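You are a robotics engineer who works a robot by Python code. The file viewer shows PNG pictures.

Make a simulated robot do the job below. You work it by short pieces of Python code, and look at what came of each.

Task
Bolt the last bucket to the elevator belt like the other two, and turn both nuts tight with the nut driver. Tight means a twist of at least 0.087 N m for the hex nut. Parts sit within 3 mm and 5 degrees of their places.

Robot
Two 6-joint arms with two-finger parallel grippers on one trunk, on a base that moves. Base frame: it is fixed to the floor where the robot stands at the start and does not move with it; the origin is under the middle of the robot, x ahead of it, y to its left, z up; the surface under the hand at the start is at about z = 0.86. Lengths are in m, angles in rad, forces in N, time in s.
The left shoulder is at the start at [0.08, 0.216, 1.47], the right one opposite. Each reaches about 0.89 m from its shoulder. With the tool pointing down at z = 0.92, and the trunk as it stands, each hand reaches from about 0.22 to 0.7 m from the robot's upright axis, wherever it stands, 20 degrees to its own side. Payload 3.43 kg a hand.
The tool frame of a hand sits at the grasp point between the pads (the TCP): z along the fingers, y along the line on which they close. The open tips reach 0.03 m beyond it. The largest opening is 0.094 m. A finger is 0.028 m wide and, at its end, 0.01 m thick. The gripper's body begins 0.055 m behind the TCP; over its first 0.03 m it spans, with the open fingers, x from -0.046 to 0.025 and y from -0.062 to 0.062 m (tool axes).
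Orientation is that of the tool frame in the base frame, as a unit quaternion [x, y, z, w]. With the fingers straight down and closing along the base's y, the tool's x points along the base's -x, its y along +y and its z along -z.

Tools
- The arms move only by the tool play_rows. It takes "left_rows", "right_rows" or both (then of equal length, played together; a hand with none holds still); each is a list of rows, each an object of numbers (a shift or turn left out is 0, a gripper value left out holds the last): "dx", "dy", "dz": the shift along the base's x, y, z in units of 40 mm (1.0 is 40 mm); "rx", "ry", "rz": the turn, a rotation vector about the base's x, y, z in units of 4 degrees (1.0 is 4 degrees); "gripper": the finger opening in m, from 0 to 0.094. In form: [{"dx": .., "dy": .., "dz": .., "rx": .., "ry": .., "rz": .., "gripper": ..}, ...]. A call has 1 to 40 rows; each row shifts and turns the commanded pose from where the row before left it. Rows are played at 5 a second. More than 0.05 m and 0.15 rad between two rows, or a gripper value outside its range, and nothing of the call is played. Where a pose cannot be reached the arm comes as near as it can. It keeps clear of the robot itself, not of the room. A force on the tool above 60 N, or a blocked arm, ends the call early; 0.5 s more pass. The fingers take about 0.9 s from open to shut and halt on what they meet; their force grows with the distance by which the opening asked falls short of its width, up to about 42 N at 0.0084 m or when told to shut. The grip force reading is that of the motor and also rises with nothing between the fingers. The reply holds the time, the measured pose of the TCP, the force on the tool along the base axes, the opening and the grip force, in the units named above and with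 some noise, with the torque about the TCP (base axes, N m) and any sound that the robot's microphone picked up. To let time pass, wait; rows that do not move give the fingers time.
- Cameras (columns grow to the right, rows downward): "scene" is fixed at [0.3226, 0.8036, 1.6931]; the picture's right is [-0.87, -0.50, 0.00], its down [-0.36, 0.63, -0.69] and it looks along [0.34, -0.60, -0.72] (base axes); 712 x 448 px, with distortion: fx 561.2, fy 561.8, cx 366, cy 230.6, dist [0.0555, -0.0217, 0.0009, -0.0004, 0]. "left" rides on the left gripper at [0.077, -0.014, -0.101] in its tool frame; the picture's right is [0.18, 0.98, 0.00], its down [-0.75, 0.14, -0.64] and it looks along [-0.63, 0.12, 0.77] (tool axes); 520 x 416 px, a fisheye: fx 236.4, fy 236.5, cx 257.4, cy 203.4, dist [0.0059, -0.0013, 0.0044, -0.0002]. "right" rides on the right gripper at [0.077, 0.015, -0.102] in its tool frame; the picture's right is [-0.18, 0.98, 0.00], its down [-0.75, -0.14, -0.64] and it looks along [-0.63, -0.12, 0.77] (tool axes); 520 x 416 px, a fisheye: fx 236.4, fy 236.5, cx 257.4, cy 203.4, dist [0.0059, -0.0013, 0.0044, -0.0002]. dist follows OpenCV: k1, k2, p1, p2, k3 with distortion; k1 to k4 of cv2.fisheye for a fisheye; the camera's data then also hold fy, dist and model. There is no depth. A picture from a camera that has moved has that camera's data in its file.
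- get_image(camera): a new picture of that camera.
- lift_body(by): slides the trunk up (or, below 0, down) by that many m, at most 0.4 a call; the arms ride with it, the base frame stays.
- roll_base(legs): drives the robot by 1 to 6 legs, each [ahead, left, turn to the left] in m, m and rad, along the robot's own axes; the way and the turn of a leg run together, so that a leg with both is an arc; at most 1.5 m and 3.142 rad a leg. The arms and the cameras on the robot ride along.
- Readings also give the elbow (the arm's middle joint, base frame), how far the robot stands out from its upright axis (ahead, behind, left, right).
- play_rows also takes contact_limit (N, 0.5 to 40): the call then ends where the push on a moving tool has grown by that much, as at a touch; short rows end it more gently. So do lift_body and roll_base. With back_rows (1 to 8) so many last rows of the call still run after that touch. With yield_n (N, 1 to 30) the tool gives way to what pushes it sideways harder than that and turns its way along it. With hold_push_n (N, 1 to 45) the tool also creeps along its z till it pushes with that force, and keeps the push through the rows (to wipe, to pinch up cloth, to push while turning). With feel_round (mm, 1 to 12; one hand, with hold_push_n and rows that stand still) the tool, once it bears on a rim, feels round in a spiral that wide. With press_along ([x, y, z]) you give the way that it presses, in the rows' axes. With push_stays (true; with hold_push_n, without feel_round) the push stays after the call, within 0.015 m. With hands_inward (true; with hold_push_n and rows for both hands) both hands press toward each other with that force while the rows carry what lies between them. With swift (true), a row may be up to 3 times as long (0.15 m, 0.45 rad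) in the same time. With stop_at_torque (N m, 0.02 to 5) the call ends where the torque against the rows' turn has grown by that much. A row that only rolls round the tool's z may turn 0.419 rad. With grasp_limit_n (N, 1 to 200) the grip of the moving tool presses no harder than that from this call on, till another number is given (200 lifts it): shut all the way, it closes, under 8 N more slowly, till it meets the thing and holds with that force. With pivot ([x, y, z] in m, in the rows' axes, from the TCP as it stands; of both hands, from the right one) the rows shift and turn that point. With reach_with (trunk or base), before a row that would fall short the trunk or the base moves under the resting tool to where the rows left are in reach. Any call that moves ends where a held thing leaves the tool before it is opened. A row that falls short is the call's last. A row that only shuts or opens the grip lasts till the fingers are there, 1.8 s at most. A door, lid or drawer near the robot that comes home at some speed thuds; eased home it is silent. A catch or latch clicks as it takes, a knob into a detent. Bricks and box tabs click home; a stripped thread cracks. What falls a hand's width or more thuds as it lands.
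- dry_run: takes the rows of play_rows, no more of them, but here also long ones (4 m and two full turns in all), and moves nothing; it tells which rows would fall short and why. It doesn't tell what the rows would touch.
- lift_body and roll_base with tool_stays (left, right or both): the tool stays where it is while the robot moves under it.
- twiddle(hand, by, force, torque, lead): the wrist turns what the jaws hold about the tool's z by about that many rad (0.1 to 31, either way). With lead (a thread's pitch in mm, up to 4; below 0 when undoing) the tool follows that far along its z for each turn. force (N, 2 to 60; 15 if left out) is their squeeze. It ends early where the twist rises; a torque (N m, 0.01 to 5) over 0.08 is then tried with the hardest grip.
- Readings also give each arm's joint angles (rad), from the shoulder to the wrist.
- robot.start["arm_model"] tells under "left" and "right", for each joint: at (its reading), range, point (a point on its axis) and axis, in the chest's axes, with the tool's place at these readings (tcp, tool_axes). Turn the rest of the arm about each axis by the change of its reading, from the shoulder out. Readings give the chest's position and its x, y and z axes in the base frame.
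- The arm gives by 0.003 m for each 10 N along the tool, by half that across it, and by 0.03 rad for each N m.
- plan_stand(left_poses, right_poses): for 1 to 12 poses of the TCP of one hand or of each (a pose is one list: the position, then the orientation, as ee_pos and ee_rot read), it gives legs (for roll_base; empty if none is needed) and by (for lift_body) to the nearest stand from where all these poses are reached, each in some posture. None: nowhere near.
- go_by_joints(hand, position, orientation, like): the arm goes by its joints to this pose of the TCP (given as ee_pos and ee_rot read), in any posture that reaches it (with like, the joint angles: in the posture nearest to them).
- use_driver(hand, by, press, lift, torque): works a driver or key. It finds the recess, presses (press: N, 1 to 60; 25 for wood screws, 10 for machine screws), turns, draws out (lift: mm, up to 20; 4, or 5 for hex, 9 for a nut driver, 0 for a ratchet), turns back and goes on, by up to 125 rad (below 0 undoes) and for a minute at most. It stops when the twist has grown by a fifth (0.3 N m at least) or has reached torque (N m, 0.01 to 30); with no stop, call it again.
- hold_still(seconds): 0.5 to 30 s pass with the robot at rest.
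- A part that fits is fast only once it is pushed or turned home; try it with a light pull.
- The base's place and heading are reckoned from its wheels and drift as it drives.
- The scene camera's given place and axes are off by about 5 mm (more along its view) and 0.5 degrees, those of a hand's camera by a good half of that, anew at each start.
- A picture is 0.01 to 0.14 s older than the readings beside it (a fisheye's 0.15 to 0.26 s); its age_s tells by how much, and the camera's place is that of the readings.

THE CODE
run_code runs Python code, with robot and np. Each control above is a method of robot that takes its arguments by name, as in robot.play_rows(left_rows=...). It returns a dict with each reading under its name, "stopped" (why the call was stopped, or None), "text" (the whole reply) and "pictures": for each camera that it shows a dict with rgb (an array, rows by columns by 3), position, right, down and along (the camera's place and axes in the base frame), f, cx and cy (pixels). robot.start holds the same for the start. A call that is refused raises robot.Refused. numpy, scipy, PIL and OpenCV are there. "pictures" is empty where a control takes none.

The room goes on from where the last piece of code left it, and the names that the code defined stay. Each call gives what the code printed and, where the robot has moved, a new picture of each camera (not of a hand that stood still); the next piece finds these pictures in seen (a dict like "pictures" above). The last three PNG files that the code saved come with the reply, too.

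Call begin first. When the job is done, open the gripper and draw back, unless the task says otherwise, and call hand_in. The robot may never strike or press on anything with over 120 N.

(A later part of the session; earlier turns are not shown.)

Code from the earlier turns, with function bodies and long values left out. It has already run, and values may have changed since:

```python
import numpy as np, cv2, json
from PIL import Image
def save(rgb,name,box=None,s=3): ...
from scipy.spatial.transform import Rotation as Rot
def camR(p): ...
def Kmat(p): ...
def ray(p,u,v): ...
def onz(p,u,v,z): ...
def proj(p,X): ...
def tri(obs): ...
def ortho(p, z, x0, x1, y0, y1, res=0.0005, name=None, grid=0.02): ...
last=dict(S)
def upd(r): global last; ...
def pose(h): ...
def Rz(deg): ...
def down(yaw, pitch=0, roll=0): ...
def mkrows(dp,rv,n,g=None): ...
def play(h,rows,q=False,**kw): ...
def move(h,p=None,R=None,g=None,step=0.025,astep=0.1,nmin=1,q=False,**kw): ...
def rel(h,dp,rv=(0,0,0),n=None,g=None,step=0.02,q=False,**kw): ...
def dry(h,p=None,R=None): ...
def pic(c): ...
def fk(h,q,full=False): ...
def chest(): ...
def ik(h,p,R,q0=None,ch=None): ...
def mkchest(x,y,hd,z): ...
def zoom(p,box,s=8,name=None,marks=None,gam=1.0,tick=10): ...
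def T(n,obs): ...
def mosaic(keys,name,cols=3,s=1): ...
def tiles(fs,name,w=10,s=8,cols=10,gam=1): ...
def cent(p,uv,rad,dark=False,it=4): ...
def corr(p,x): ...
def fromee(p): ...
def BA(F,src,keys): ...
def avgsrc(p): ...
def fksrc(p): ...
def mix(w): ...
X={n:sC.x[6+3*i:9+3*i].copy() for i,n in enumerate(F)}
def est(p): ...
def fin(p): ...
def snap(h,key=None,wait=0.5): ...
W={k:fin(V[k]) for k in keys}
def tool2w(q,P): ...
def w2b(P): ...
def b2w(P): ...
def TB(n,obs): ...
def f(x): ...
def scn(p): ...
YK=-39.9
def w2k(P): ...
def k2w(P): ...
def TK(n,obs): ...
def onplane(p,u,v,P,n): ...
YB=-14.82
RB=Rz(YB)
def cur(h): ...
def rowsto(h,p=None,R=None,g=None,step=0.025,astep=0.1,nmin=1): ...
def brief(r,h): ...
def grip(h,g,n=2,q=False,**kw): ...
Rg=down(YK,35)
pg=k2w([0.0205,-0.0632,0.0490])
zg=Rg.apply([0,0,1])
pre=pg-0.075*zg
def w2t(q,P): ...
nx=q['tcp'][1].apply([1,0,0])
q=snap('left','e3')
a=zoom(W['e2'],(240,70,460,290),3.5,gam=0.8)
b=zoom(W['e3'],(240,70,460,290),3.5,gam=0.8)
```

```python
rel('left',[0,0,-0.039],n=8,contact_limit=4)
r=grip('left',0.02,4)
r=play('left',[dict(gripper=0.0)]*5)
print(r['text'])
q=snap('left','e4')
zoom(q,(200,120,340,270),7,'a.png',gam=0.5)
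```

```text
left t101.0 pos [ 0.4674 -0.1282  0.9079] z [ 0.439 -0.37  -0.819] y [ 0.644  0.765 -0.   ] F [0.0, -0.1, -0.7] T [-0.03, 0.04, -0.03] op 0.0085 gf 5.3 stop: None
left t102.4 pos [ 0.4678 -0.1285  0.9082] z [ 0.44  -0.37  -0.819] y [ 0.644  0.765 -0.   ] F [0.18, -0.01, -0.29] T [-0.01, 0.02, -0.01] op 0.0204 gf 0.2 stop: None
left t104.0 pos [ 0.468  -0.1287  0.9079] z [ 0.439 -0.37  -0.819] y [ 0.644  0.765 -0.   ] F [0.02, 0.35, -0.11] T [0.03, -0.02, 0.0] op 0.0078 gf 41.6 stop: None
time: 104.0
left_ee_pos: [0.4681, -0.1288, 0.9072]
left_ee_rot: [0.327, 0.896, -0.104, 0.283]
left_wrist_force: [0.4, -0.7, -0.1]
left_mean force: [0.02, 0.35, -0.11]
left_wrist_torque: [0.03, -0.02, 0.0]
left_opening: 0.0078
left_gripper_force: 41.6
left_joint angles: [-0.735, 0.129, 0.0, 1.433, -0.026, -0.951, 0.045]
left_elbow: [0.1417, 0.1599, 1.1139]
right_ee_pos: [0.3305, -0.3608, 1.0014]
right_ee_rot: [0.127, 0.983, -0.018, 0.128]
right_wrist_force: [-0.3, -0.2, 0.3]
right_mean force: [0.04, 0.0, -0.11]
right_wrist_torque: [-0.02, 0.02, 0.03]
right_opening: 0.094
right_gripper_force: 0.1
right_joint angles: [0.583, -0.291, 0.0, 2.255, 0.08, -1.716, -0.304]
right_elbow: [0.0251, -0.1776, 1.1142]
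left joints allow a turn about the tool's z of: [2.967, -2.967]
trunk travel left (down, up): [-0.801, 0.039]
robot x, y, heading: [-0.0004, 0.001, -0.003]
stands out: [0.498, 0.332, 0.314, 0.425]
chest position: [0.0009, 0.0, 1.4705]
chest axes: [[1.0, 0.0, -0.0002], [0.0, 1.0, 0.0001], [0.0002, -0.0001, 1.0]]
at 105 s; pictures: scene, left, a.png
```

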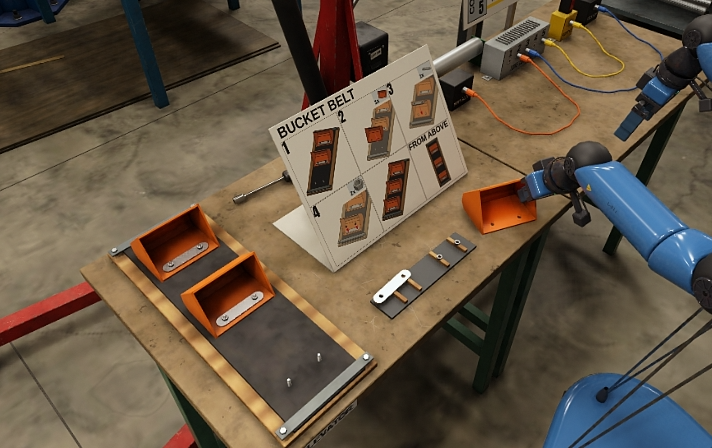

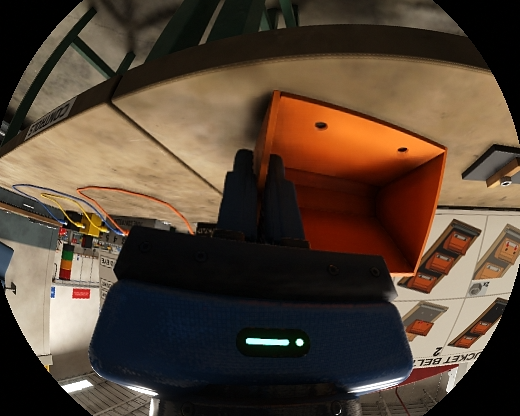

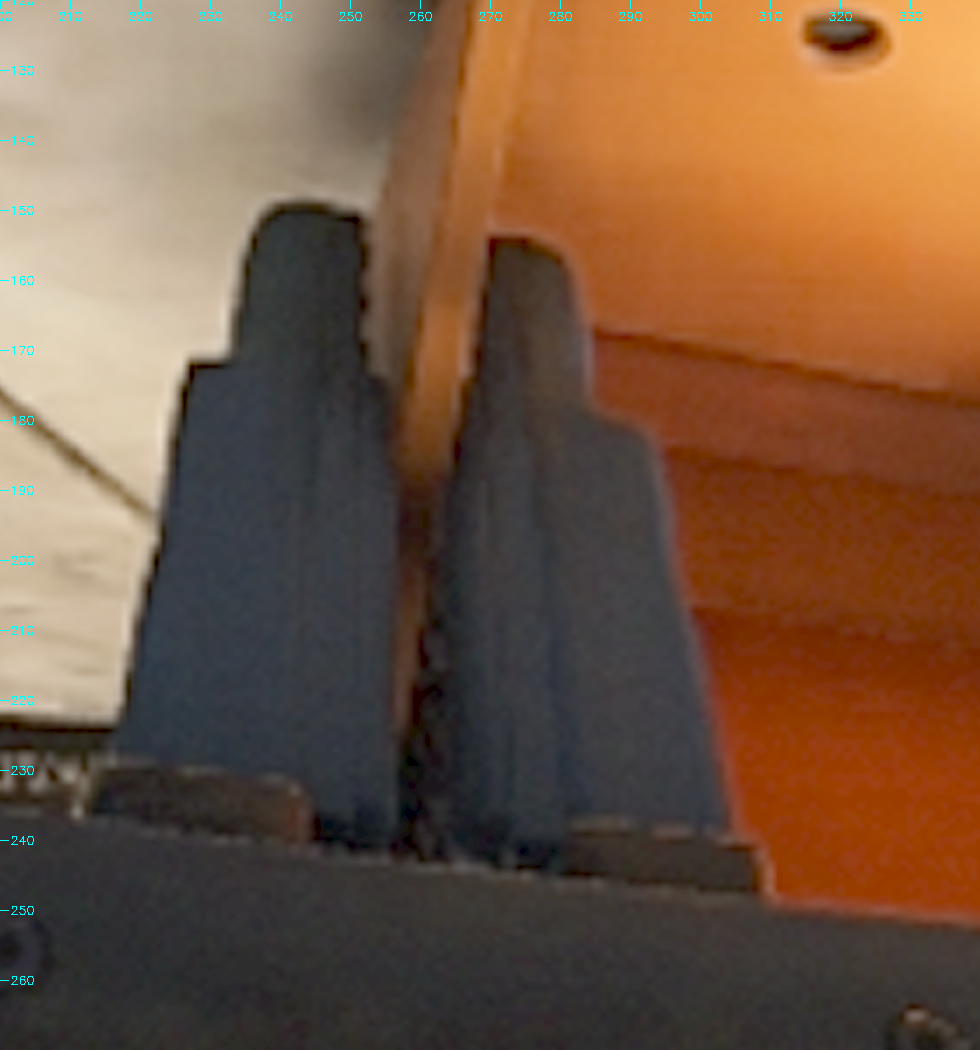

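```python
q=W['e4']
def circ(c,r,R=None,n=16):
    a=np.linspace(0,2*np.pi,n,endpoint=False);P=np.stack([r*np.cos(a),r*np.sin(a),0*a],1)
    return np.array(c)+(P if R is None else R.apply(P))
for k in ['e1','e2','e4']:
    print(k,w2t(W[k],X['bhR'])*1000,w2t(W[k],X['bhL'])*1000)
hR=onz(q,320.4,125.6,0.8622);hL=onz(q,402.3,149.8,0.8622);print(hR-X['bhR'],hL-X['bhL'],np.linalg.norm(hR-hL))
print(w2t(q,hR)*1000,w2t(q,hL)*1000)
a=zoom(q,(300,110,340,140),16,marks=proj(q,circ(hR,0.0037)),gam=1.5);b=zoom(q,(382,135,422,165),16,marks=proj(q,circ(hL,0.0037)),gam=1.5)
Image.fromarray(np.hstack([a,b])).save('a.png')
hRt=w2t(q,hR);hLt=w2t(q,hL);upt=q['tcp'][1].inv().apply([0,0,1])
rel('left',[0,0,0.075],n=6)
def tcp_for(hRt,hLt,upt,A,B):
    # tool pose that puts tool points hRt,hLt at world A,B with 'upt' vertical
    R,_=Rot.align_vectors([[0,0,1],(B-A)/np.linalg.norm(B-A)],[upt,(hLt-hRt)/np.linalg.norm(hLt-hRt)],weights=[1,1])
    return (A+B)/2-R.apply((hRt+hLt)/2),R
up=np.array([0,0,1.])
pT,RT=tcp_for(hRt,hLt,upt,X['studR'],X['studL']);print(pT,RT.apply([0,0,1]),RT.apply([0,1,0]))
move('left',[0.46,0.05,0.99],down(-22,35),step=0.02)
move('left',[0.52,0.28,0.99],RT,step=0.02)
move('left',pT+[0,0,0.04],RT,step=0.02)
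q=snap('left','e5')
```

```text
e1 [43.0156 31.5247 26.2009] [43.0619 95.4674 26.2628]
e2 [42.9911 31.7109 26.1789] [43.0065 95.6536 26.1947]
e4 [43.7821 31.1654 25.7174] [43.8613 95.1079 25.6151]
[ 0.0031 -0.0012  0.0003] [ 0.0039 -0.      0.0003] 0.06538132670939441
[41.0392 32.2514 27.2545] [41.2207 97.6323 27.1178]
left t106.2 pos [ 0.4666 -0.1298  0.9833] z [ 0.436 -0.37  -0.82 ] y [ 0.643  0.766 -0.003] F [0.4, 0.1, -1.4] T [-0.07, 0.11, -0.02] op 0.0078 gf 41.9 stop: None
[0.6523 0.3792 0.9402] [ 0.5551 -0.1475 -0.8186] [0.2587 0.966  0.0014]
left t108.6 pos [0.4605 0.0525 0.9912] z [ 0.533 -0.218 -0.817] y [ 0.376  0.927 -0.003] F [0.5, 0.1, -1.7] T [-0.07, 0.05, -0.03] op 0.0078 gf 42.2 stop: None
left t111.6 pos [0.5199 0.2795 0.9883] z [ 0.559 -0.146 -0.816] y [0.26  0.966 0.005] F [0.4, -0.1, -0.2] T [-0.01, 0.04, -0.02] op 0.0078 gf 41.9 stop: None
left t113.8 pos [0.6512 0.3805 0.9804] z [ 0.556 -0.149 -0.817] y [0.26  0.966 0.001] F [0.0, -0.3, -1.8] T [-0.11, 0.06, -0.02] op 0.0078 gf 42.0 stop: None
at 114 s; pictures: scene, left, a.png
```

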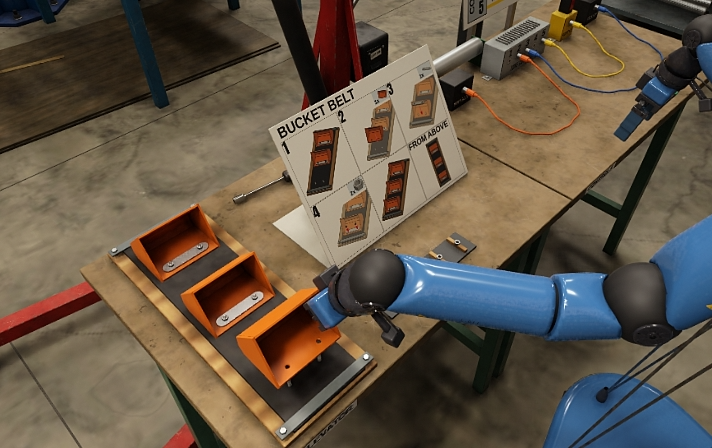

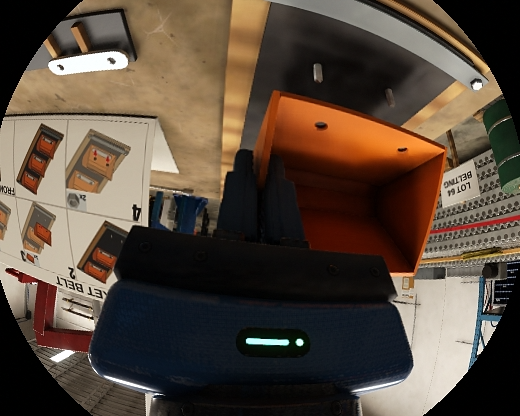

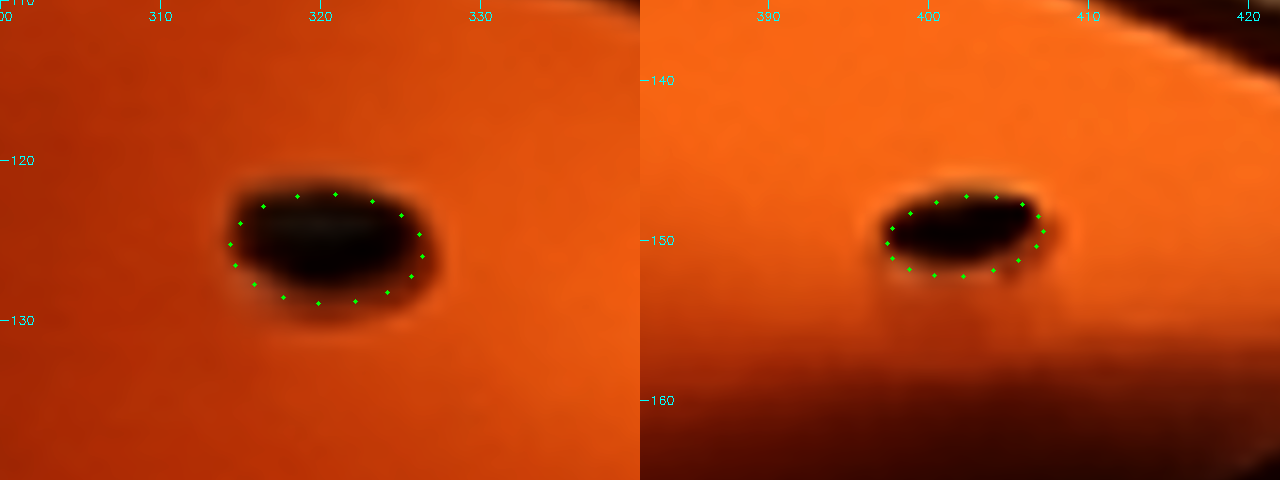

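```python
q=W['e4'];o=q['position'];sc_=0.0638/np.linalg.norm(hR-hL)
hR2=o+(hR-o)*sc_;hL2=o+(hL-o)*sc_;print(hR2-X['bhR'],hL2-X['bhL'])
hR2[2]=hL2[2]=0.8619
a1=np.mean([w2t(W[k],X['bhR']) for k in ['e1','e2','e4']],0);b1=np.mean([w2t(W[k],X['bhL']) for k in ['e1','e2','e4']],0)
hRt=(a1+w2t(q,hR2))/2-0.0019*upt;hLt=(b1+w2t(q,hL2))/2-0.0019*upt   # underside
print(hRt,hLt)
pT,RT=tcp_for(hRt,hLt,upt,X['studR'],X['studL'])
q=W['e5'];print(w2b(tool2w(q,hRt))-w2b(X['studR']),w2b(tool2w(q,hLt))-w2b(X['studL']))
a=zoom(q,(295,55,415,165),6,marks=proj(q,[X['studR'],X['studL']]),gam=0.6)
move('left',pT+[0,0,0.016],RT,step=0.008)
q=snap('left','e6');print(w2b(tool2w(q,hRt))-w2b(X['studR']),w2b(tool2w(q,hLt))-w2b(X['studL']))
b=zoom(q,(295,55,415,165),6,marks=proj(q,[X['studR'],X['studL']]),gam=0.6)
Image.fromarray(np.hstack([a,b])).save('a.png')
```

```text
[ 0.0003 -0.0003  0.0024] [ 0.0001 -0.0004  0.0023]
[0.0444 0.0313 0.0275] [0.0445 0.0952 0.0275]
[-0.0034 -0.0007  0.0382] [-0.0032 -0.0006  0.0382]
left t115.3 pos [0.6557 0.3804 0.9578] z [ 0.55  -0.147 -0.822] y [ 0.254  0.967 -0.003] F [1.0, -0.6, -1.1] T [-0.06, 0.06, 0.0] op 0.0078 gf 41.5 stop: None
[-0.0003 -0.0001  0.0154] [-0.0005  0.      0.0149]
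at 116 s; pictures: scene, left, a.png
```

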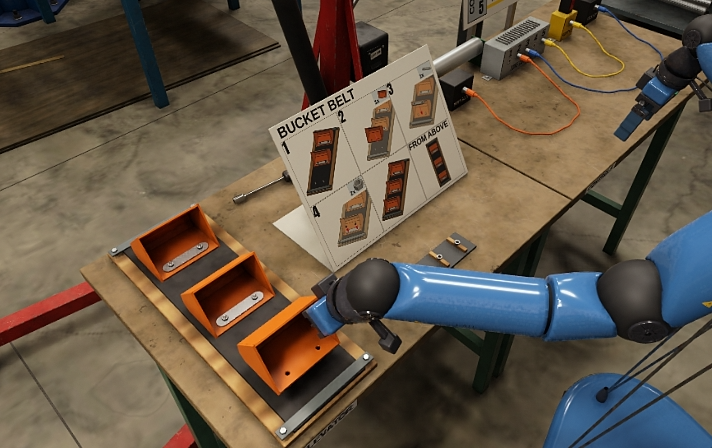

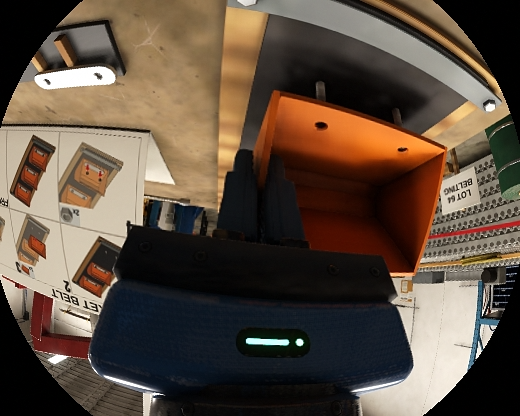

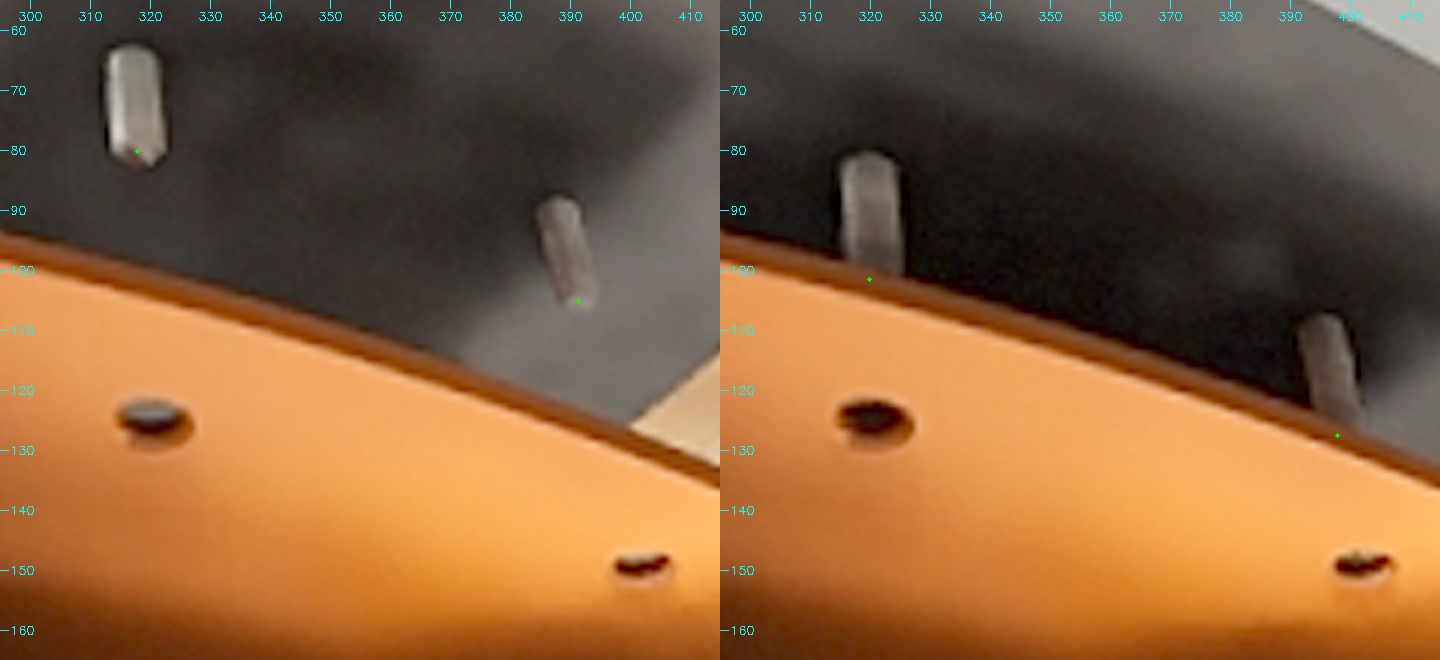

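```python
def holes_err(q): 
    print('err mm R',(w2b(tool2w(q,hRt))-w2b(X['studR']))*1000,'L',(w2b(tool2w(q,hLt))-w2b(X['studL']))*1000,'F',last['left_mean force'],last['left_wrist_torque'])
rel('left',RB.apply([0.0004,0,-0.012]),n=4,contact_limit=4)
q=snap('left','e7');holes_err(q)
rel('left',[0,0,-0.009],n=9,contact_limit=4)
q=snap('left','e8');holes_err(q)
Image.fromarray(np.hstack([zoom(W[k],(295,75,415,175),6,marks=proj(W[k],[X['studR'],X['studL']]),gam=0.7) for k in ['e7','e8']])).save('a.png')
```

```text
left t117.2 pos [0.657  0.3799 0.9464] z [ 0.55  -0.147 -0.822] y [ 0.255  0.967 -0.002] F [0.1, 0.2, -2.5] T [-0.06, 0.06, 0.01] op 0.0078 gf 42.2 stop: None
err mm R [ 0.3838 -0.5951  3.1679] L [ 0.2452 -0.4628  2.7464] F [-0.24, 0.21, -1.63] [-0.08, 0.03, 0.01]
left t120.0 pos [0.6559 0.3787 0.9402] z [ 0.548 -0.145 -0.823] y [0.256 0.967 0.   ] F [0.5, 0.1, 1.0] T [0.04, 0.06, -0.03] op 0.0078 gf 42.6 stop: stopped in row 9 (left hand): the force on the tool changed by as much as was asked; the commanded pose now lies on the row's line, as far along as the tool got
   >> stopped in row 9 (left hand): the force on the tool changed by as much as was asked; the commanded pose now lies on the row's line, as far along as the tool got
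err mm R [ 0.3467 -1.2641 -1.6799] L [ 0.1835 -1.1315 -1.9498] F [-0.31, 0.2, 0.69] [0.01, 0.13, 0.02]
at 121 s; pictures: scene, left, a.png
```

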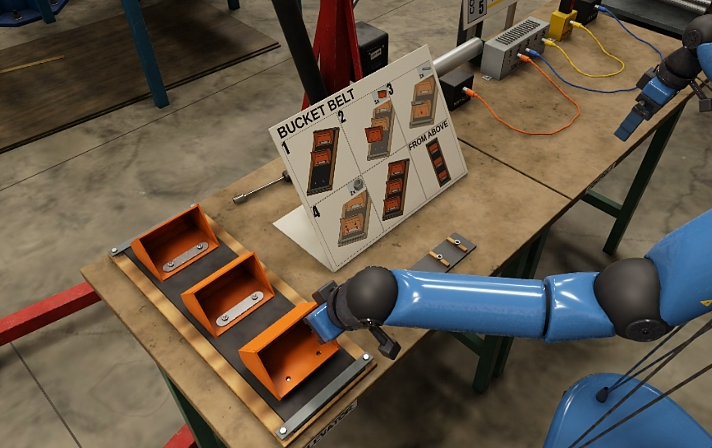

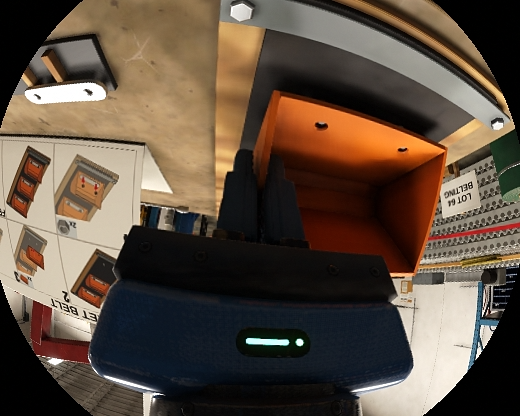

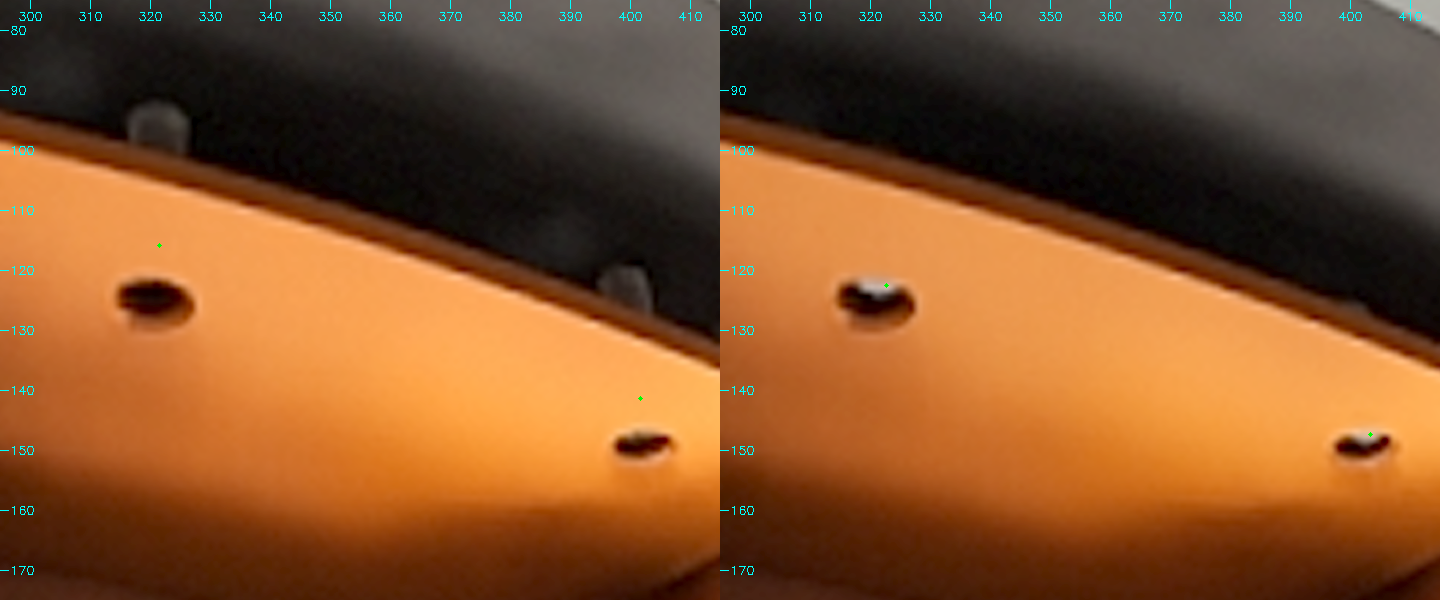

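```python
def fmean(h,t=1.0):
    upd(robot.hold_still(seconds=t));return np.array(last[h+'_mean force'])
for i in range(2):
    rel('left',[0,0,-0.001],n=1,q=True)
    f_=fmean('left');p_,R_=cur('left');print(RB.inv().apply(f_),last['left_wrist_torque'],(w2b(p_+R_.apply(hRt))-w2b(X['studR']))*1000)
q=snap('left','e9');holes_err(q)
Image.fromarray(np.hstack([zoom(W[k],(305,105,415,165),7,gam=0.7) for k in ['e8','e9']])).save('a.png')
```

```text
[-0.6579  0.219   0.87  ] [-0.01, 0.09, 0.05] [ 0.4853 -1.5418 -2.101 ]
[-0.4509 -0.0159  1.09  ] [-0.1, 0.07, 0.07] [ 0.1936 -0.1715 -4.3148]
err mm R [-0.2273 -0.0046 -3.7367] L [-0.5043  0.1272 -4.1637] F [-1.31, 0.2, -1.91] [-0.09, 0.08, 0.02]
at 124 s; pictures: scene, a.png
```

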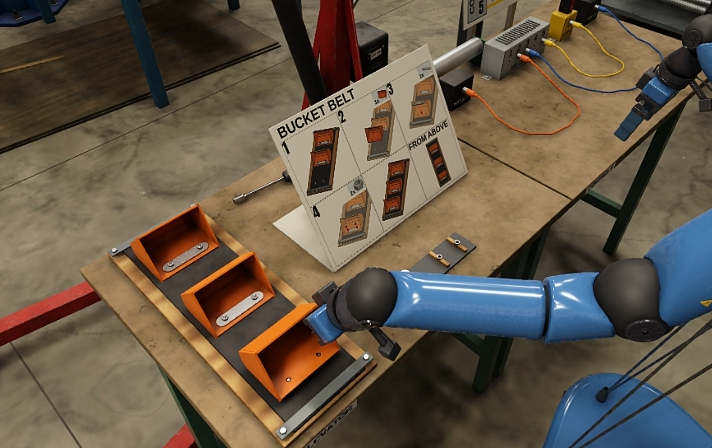

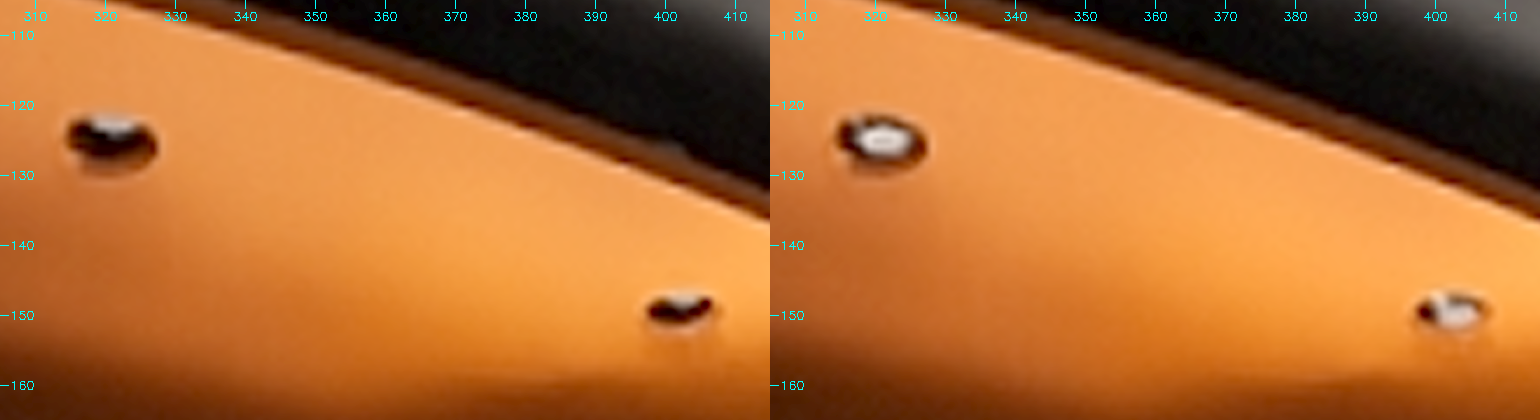

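```python
rel('left',RB.apply([-0.0003,0,-0.016]),n=12,contact_limit=6)
q=snap('left','e10');holes_err(q)
zoom(q,(255,75,455,185),7,'a.png',gam=0.7)
```

```text
left t126.2 pos [0.6567 0.3793 0.9253] z [ 0.553 -0.145 -0.82 ] y [0.254 0.967 0.   ] F [-1.7, 1.5, 2.9] T [0.05, 0.0, -0.02] op 0.0078 gf 42.0 stop: None
err mm R [  0.6559  -0.754  -17.398 ] L [  0.3893  -0.6218 -17.6597] F [-2.08, 1.09, 3.43] [0.0, 0.03, 0.05]
at 127 s; pictures: scene, left, a.png
```

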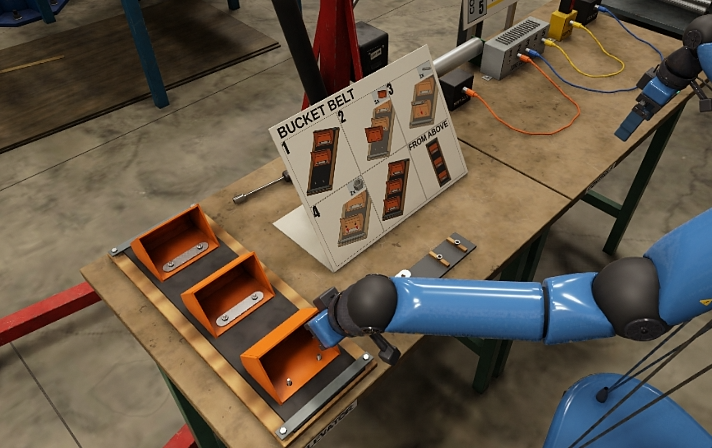

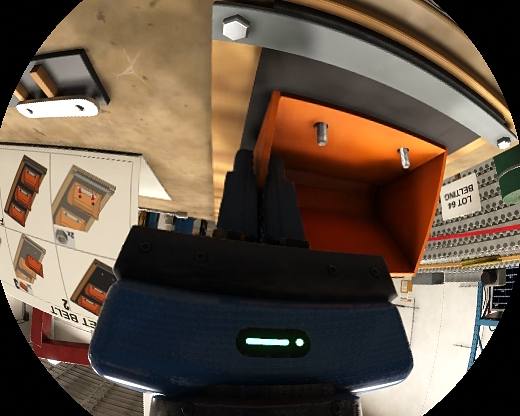

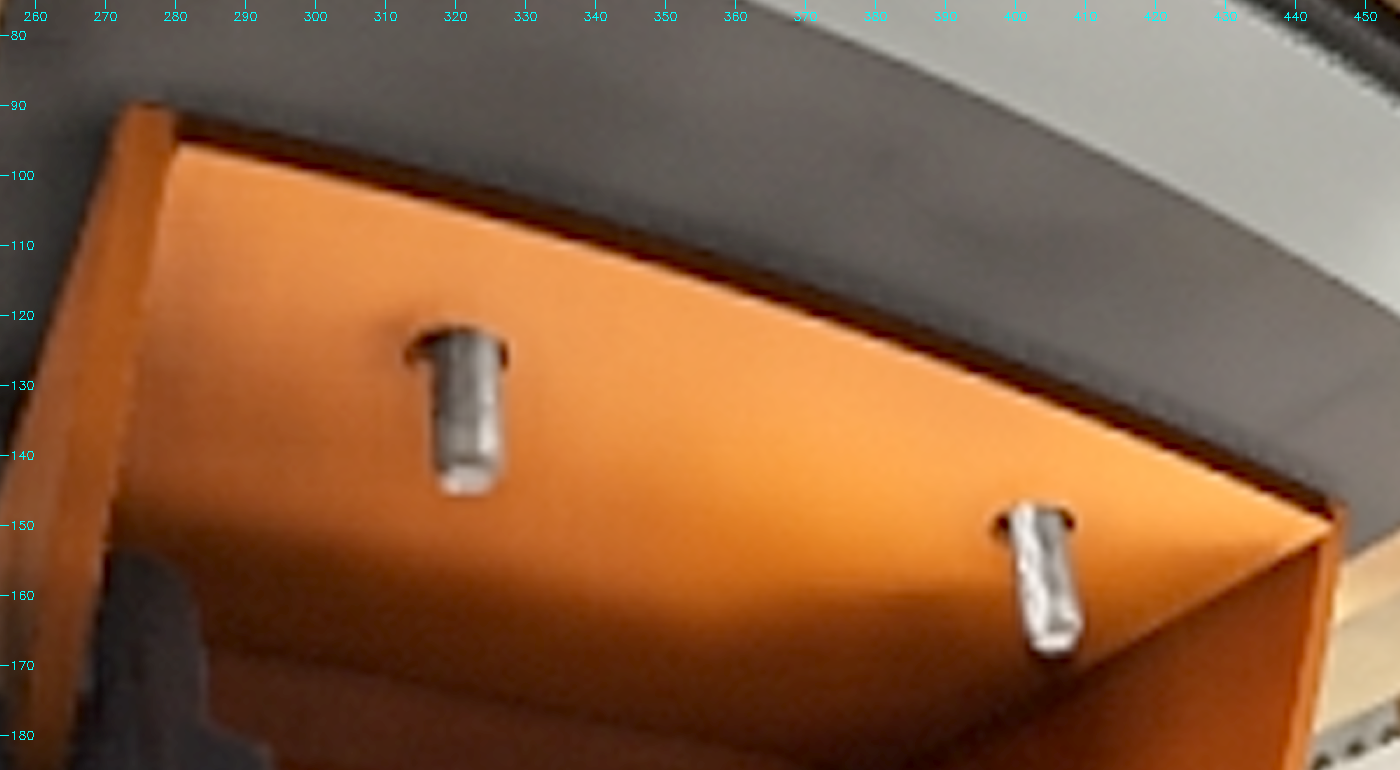

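```python
def setgrip(h,g,n=4,q=False,**kw): return play(h,[dict(gripper=float(g)) for _ in range(n)],q=q,**kw)
setgrip('left',0.026,3)
p_,R_=cur('left')
rel('left',R_.apply([0,0,-0.085]),n=8,contact_limit=6)
move('left',b2w([-0.03,0,1.005]),down(YB,15),g=0.094)
q=snap('left','f0')
move('left',[0.575,0.22,0.98],down(-12,12))
q=snap('left','f1')
move('left',[0.60,0.217,0.955],down(-102,3),g=0.04,astep=0.14)
q=snap('left','f2')
zoom(W['f0'],(180,60,380,240),5,'a.png',gam=0.7)
zoom(W['f1'],(200,80,360,180),8,'b.png',gam=0.9)
zoom(W['f2'],(170,60,350,240),6,'c.png',gam=0.9)
```

```text
left t128.7 pos [0.6567 0.3793 0.9251] z [ 0.552 -0.145 -0.821] y [ 0.254  0.967 -0.   ] F [-0.16, 0.0, -0.27] T [-0.02, 0.03, 0.01] op 0.0259 gf 0.0 stop: None
left t132.5 pos [0.6103 0.3909 0.9927] z [ 0.552 -0.145 -0.821] y [0.254 0.967 0.   ] F [-1.0, 0.6, -0.3] T [-0.05, 0.01, -0.02] op 0.0259 gf 0.0 stop: None
left t133.9 pos [0.6223 0.454  1.0066] z [ 0.251 -0.068 -0.966] y [ 0.254  0.967 -0.002] F [0.3, -0.9, -0.2] T [-0.03, 0.03, 0.01] op 0.094 gf 0.0 stop: None
left t136.9 pos [0.5754 0.2201 0.9803] z [ 0.205 -0.046 -0.978] y [ 0.213  0.977 -0.001] F [0.3, -0.4, -0.1] T [-0.02, 0.0, 0.02] op 0.094 gf 0.1 stop: None
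left t140.1 pos [0.6016 0.2173 0.9544] z [-0.011 -0.055 -0.998] y [ 0.978 -0.209  0.001] F [-1.0, -0.4, 0.0] T [-0.01, 0.03, 0.0] op 0.0404 gf 0.1 stop: None
at 141 s; pictures: scene, left, a.png, b.png, c.png
```

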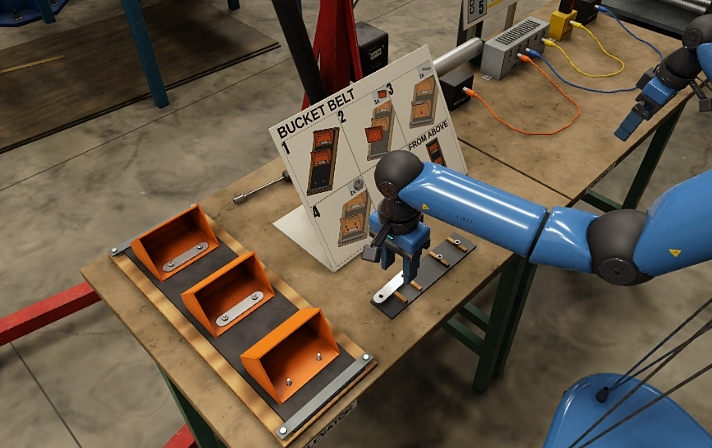

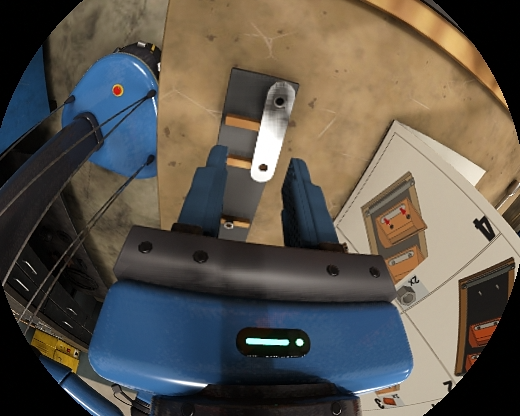

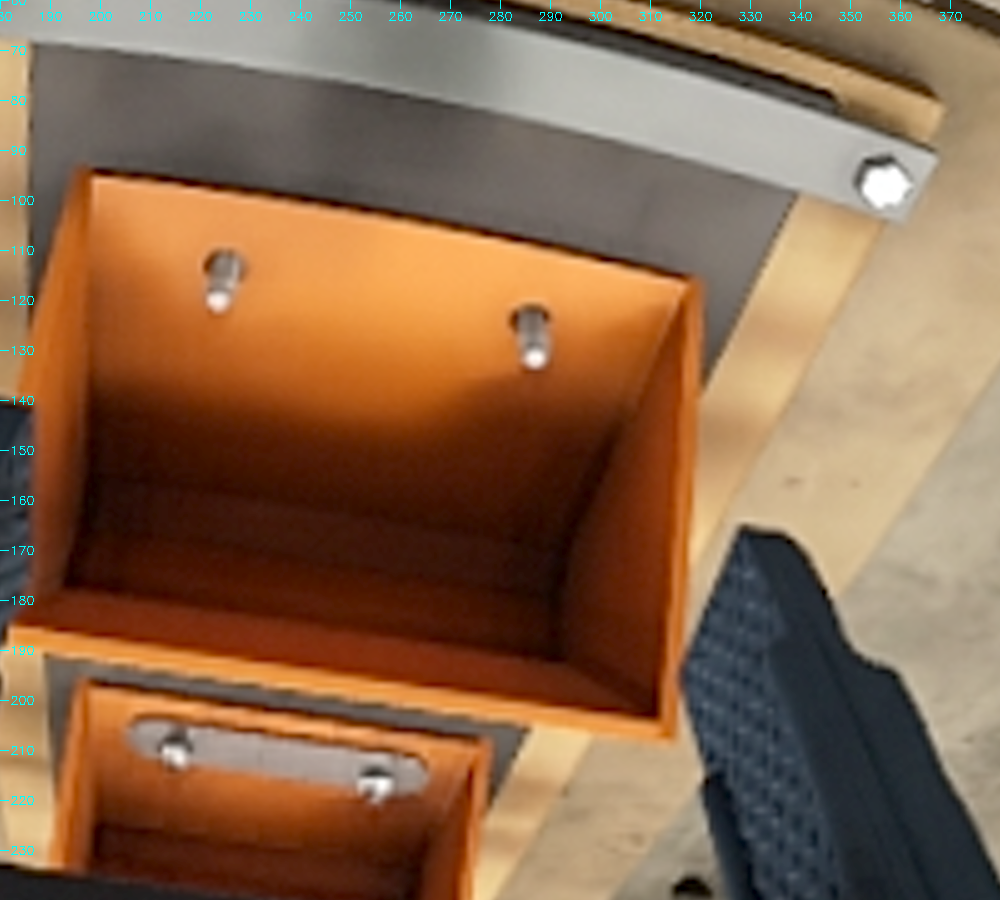

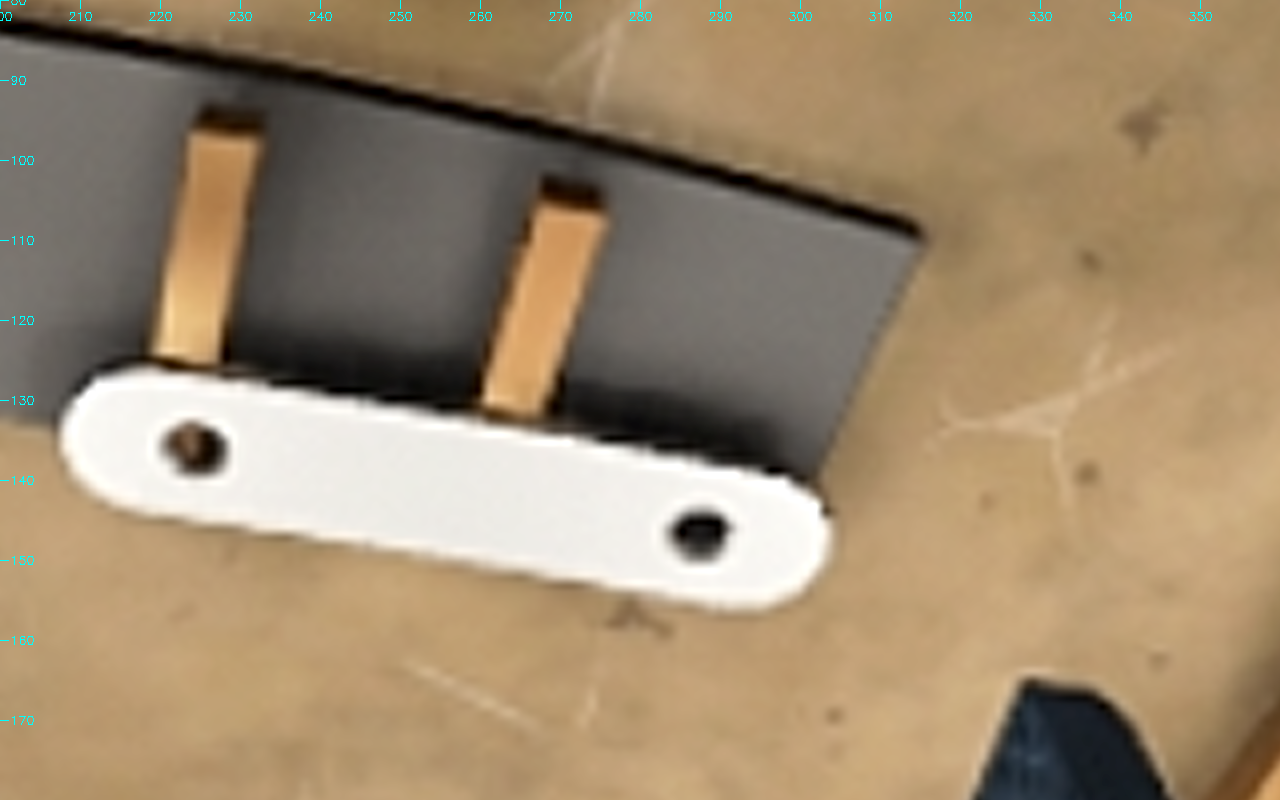

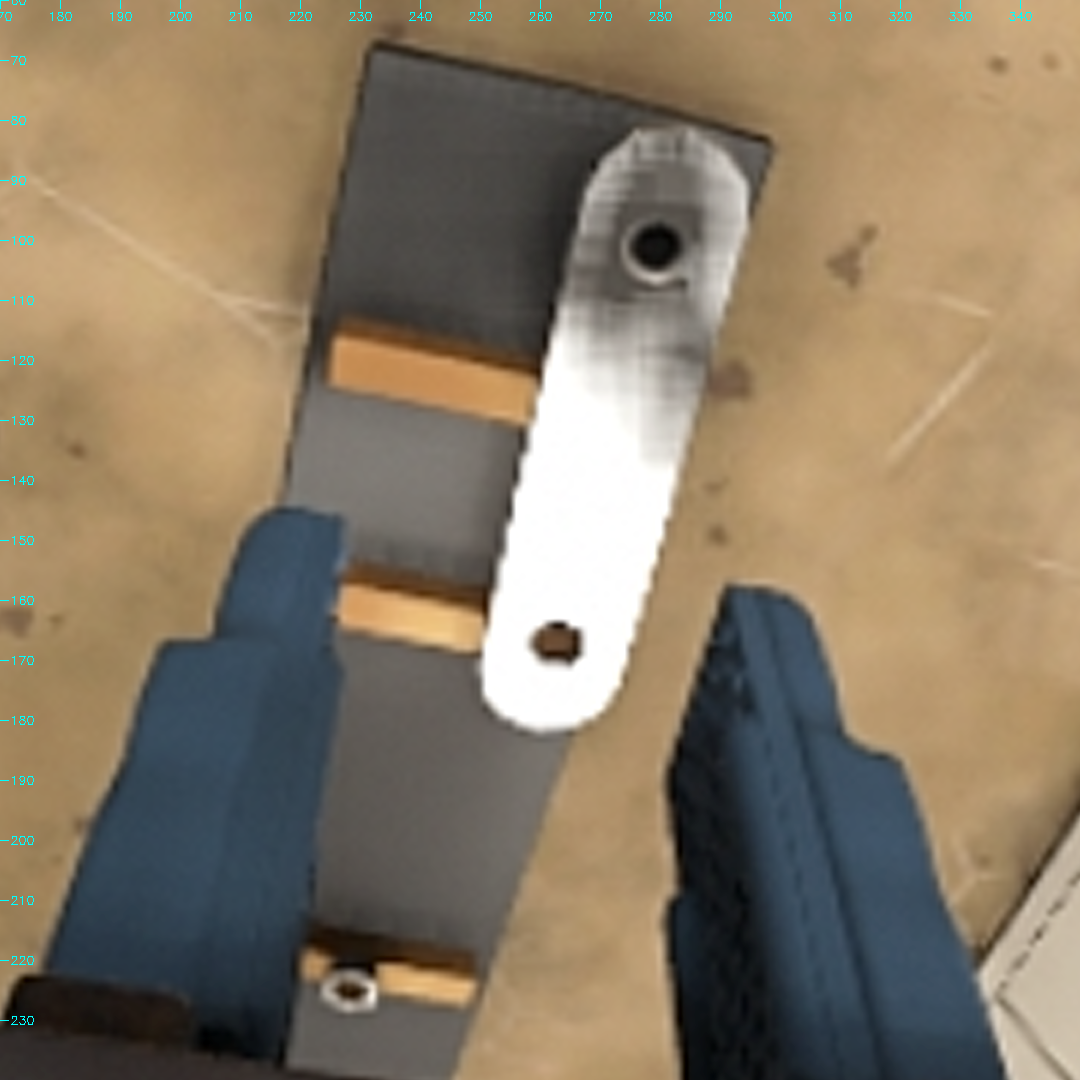

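```python
f1,f2=W['f1'],W['f2']
hL_=T('phL',[(f1,287.5,146.6),(f2,278.8,101.8),(W['c7'],310.5,158.3),(W['c6'],205,138.5),(W['r5'],415.7,7.5)])
hR_=T('phR',[(f1,224.3,136),(f2,262.8,167),(W['c7'],242.8,148.8),(W['c6'],143.2,134),(W['r5'],375,51.6)])
d=hL_-hR_;YP=-np.degrees(np.arctan2(d[0],d[1]));print(YP,np.linalg.norm(d))
OP=(hL_+hR_)/2;RP=Rz(YP)
def TP(n,obs):
    Xp,e=tri(obs);print(n,RP.inv().apply(Xp-OP)[:2]*1000,Xp[2],e)
TP('railL near-left top',[(f1,276,106.5),(f2,225.8,115.3),(W['c7'],298.2,114.8)])
TP('railL near-right top',[(f1,266.8,105),(f2,224.6,124),(W['c7'],289.5,113.8)])
TP('railL near-left bottom',[(f1,275.3,103),(f2,226.8,112.3),(W['c7'],297.5,112)])
TP('tray corner top',[(f1,315.8,110.3),(f2,232.2,67.8),(W['c7'],339.5,118)])
for uv in [(266.5,95),(295,96),(250.3,170),(274,172),(281,80.6),(260.5,182)]: print(RP.inv().apply(onz(f2,*uv,0.8765)-OP)*1000)
for uv in [(260,130.9),(252,130),(250,149.6),(207.5,134),(304,146.5)]: print(RP.inv().apply(onz(f1,*uv,0.8765)-OP)*1000)
```

```text
phL [0.6185 0.2477 0.8774] [array([0.3, 0.2]), array([0.3, 0.2]), array([-0. , -0.3]), array([-0.2, -0.2]), array([ 0.1, -0. ])]
phR [0.6058 0.1853 0.8768] [array([0.6, 0.3]), array([0.1, 0.1]), array([ 0.1, -0.3]), array([-0.2,  0. ]), array([-0.2,  0.3])]
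-11.513961669718446 0.06369362241756717
railL near-left top [-39.5689  10.655 ] 0.871841311575718 [array([ 0., -0.]), array([-0., -0.]), array([-0.,  0.])]
railL near-right top [-39.543   2.659] 0.8723745653837657 [array([0.6, 0.1]), array([0. , 0.1]), array([-0.5, -0.2])]
railL near-left bottom [-39.3895  10.609 ] 0.8653167827849549 [array([0.4, 0.4]), array([0.1, 0.3]), array([-0.3, -0.5])]
tray corner top [-40.7076  49.9522] 0.8643737189610026 [array([-0. ,  0.1]), array([-0.2, -0.2]), array([-0.2,  0. ])]
[-10.6318  35.2343  -0.6296]
[10.9965 39.1937 -0.6296]
[-10.6963 -37.4291  -0.6296]
[ 11.3226 -35.4491  -0.6296]
[-2.3956 48.9469 -0.6296]
[  1.2835 -49.4902  -0.6296]
[-12.5417   0.9906  -0.6296]
[-12.0622  -6.7057  -0.6296]
[12.4831 -4.7879 -0.6296]
[  0.2936 -49.3796  -0.6296]
[-3.5951 48.0499 -0.6296]
at 141 s; pictures: none, as the robot has not moved
```

```python
OP=(OP+(X['phR']+X['phL'])/2)/2;YP=-11.65;RP=Rz(YP)
def lean(yaw,a): return Rz(yaw)*Rot.from_euler('y',-a,degrees=True)*Rz(-yaw)
Rg=lean(YP,7)*down(YP-90);zg=Rg.apply([0,0,1])
cg=OP+RP.apply([0,0.0275,0]);cg[2]=0.8743
pg=cg-0.0248*zg
print(ik('left',pg,Rg))
move('left',pg-0.025*zg,Rg,g=0.032,step=0.012)
move('left',pg-0.014*zg,Rg,step=0.012)
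q=snap('left','f3')
print('cg in tool',w2t(q,cg)*1000)
zoom(q,(190,80,340,240),7,'a.png',gam=0.8,marks=proj(q,[hL_,hR_,cg,OP+RP.apply([-0.016,0.0107,-0.0045])]))
```

```text
(array([ 0.0662,  0.4707,  0.    ,  1.0217,  0.0332, -1.3749, -1.8448]), np.float64(8.790833038830838e-12))
left t141.8 pos [0.613  0.2457 0.925 ] z [ 0.121 -0.021 -0.992] y [ 0.972 -0.202  0.122] F [-0.1, 0.3, 0.4] T [0.02, 0.0, 0.03] op 0.0325 gf 0.1 stop: None
left t142.6 pos [0.6137 0.2435 0.913 ] z [ 0.123 -0.027 -0.992] y [ 0.972 -0.201  0.126] F [0.0, 0.2, 0.0] T [0.01, 0.01, 0.02] op 0.0325 gf 0.2 stop: None
cg in tool [ 1.7721  0.3999 38.7786]
at 143 s; pictures: scene, left, a.png
```

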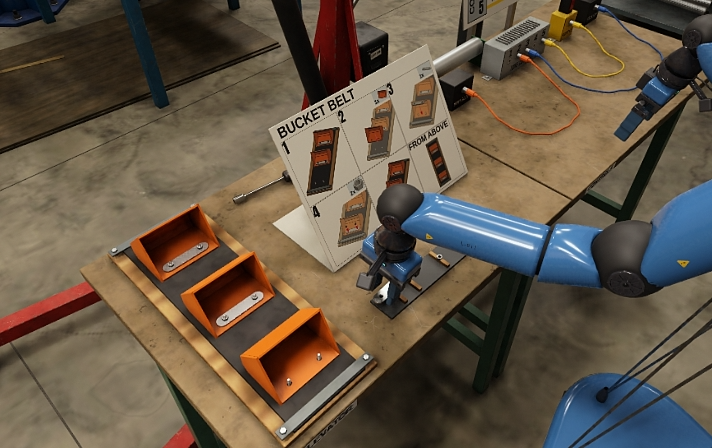

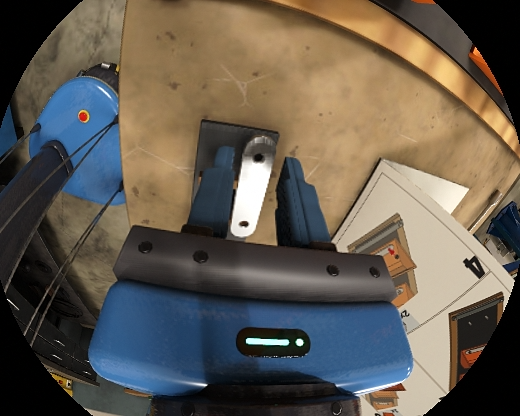

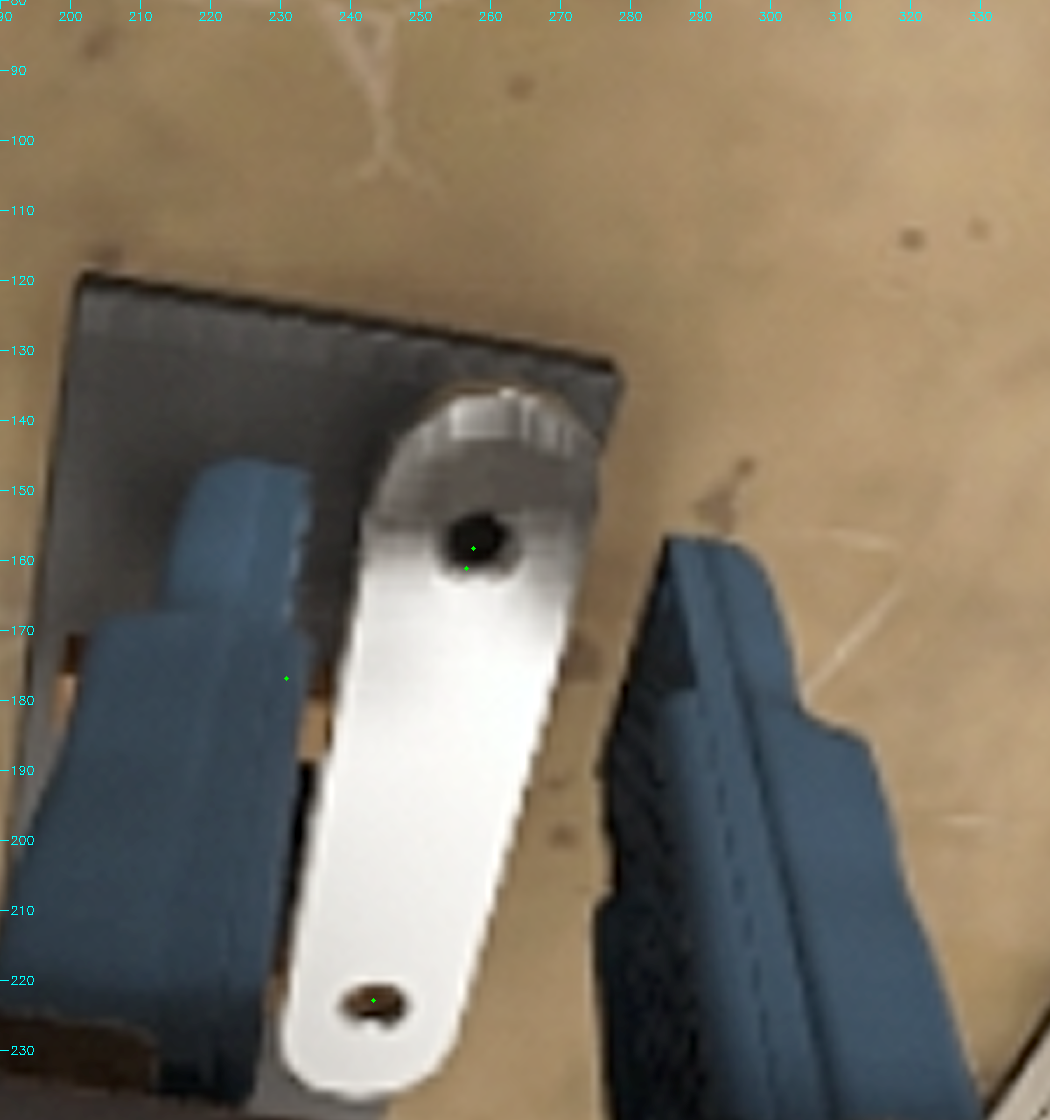

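```python
move('left',pg,Rg,step=0.003,contact_limit=4)
q=snap('left','f4');print('cg in tool',w2t(q,cg)*1000,last['left_mean force'])
setgrip('left',0.0,5,grasp_limit_n=25)
q=snap('left','f5');print('cg in tool',w2t(q,cg)*1000,last['left_mean force'])
Image.fromarray(np.hstack([zoom(W[k],(210,130,310,250),7,gam=0.8,marks=proj(W[k],[hL_,hR_])) for k in ['f4','f5']])).save('a.png')
```

```text
left t144.5 pos [0.6151 0.2447 0.8998] z [ 0.122 -0.027 -0.992] y [ 0.972 -0.201  0.125] F [0.9, 0.3, -0.9] T [-0.02, 0.0, -0.02] op 0.0325 gf 0.1 stop: None
cg in tool [-0.2907 -0.1444 26.0725] [0.03, 0.23, 0.75]
left t146.7 pos [0.615  0.2444 0.8993] z [ 0.119 -0.024 -0.993] y [ 0.972 -0.203  0.122] F [-0.12, -0.14, 0.6] T [0.06, 0.02, 0.0] op 0.0216 gf 23.4 stop: None
cg in tool [-0.3585  0.7832 25.0767] [-0.1, 0.03, 1.24]
at 147 s; pictures: scene, left, a.png
```

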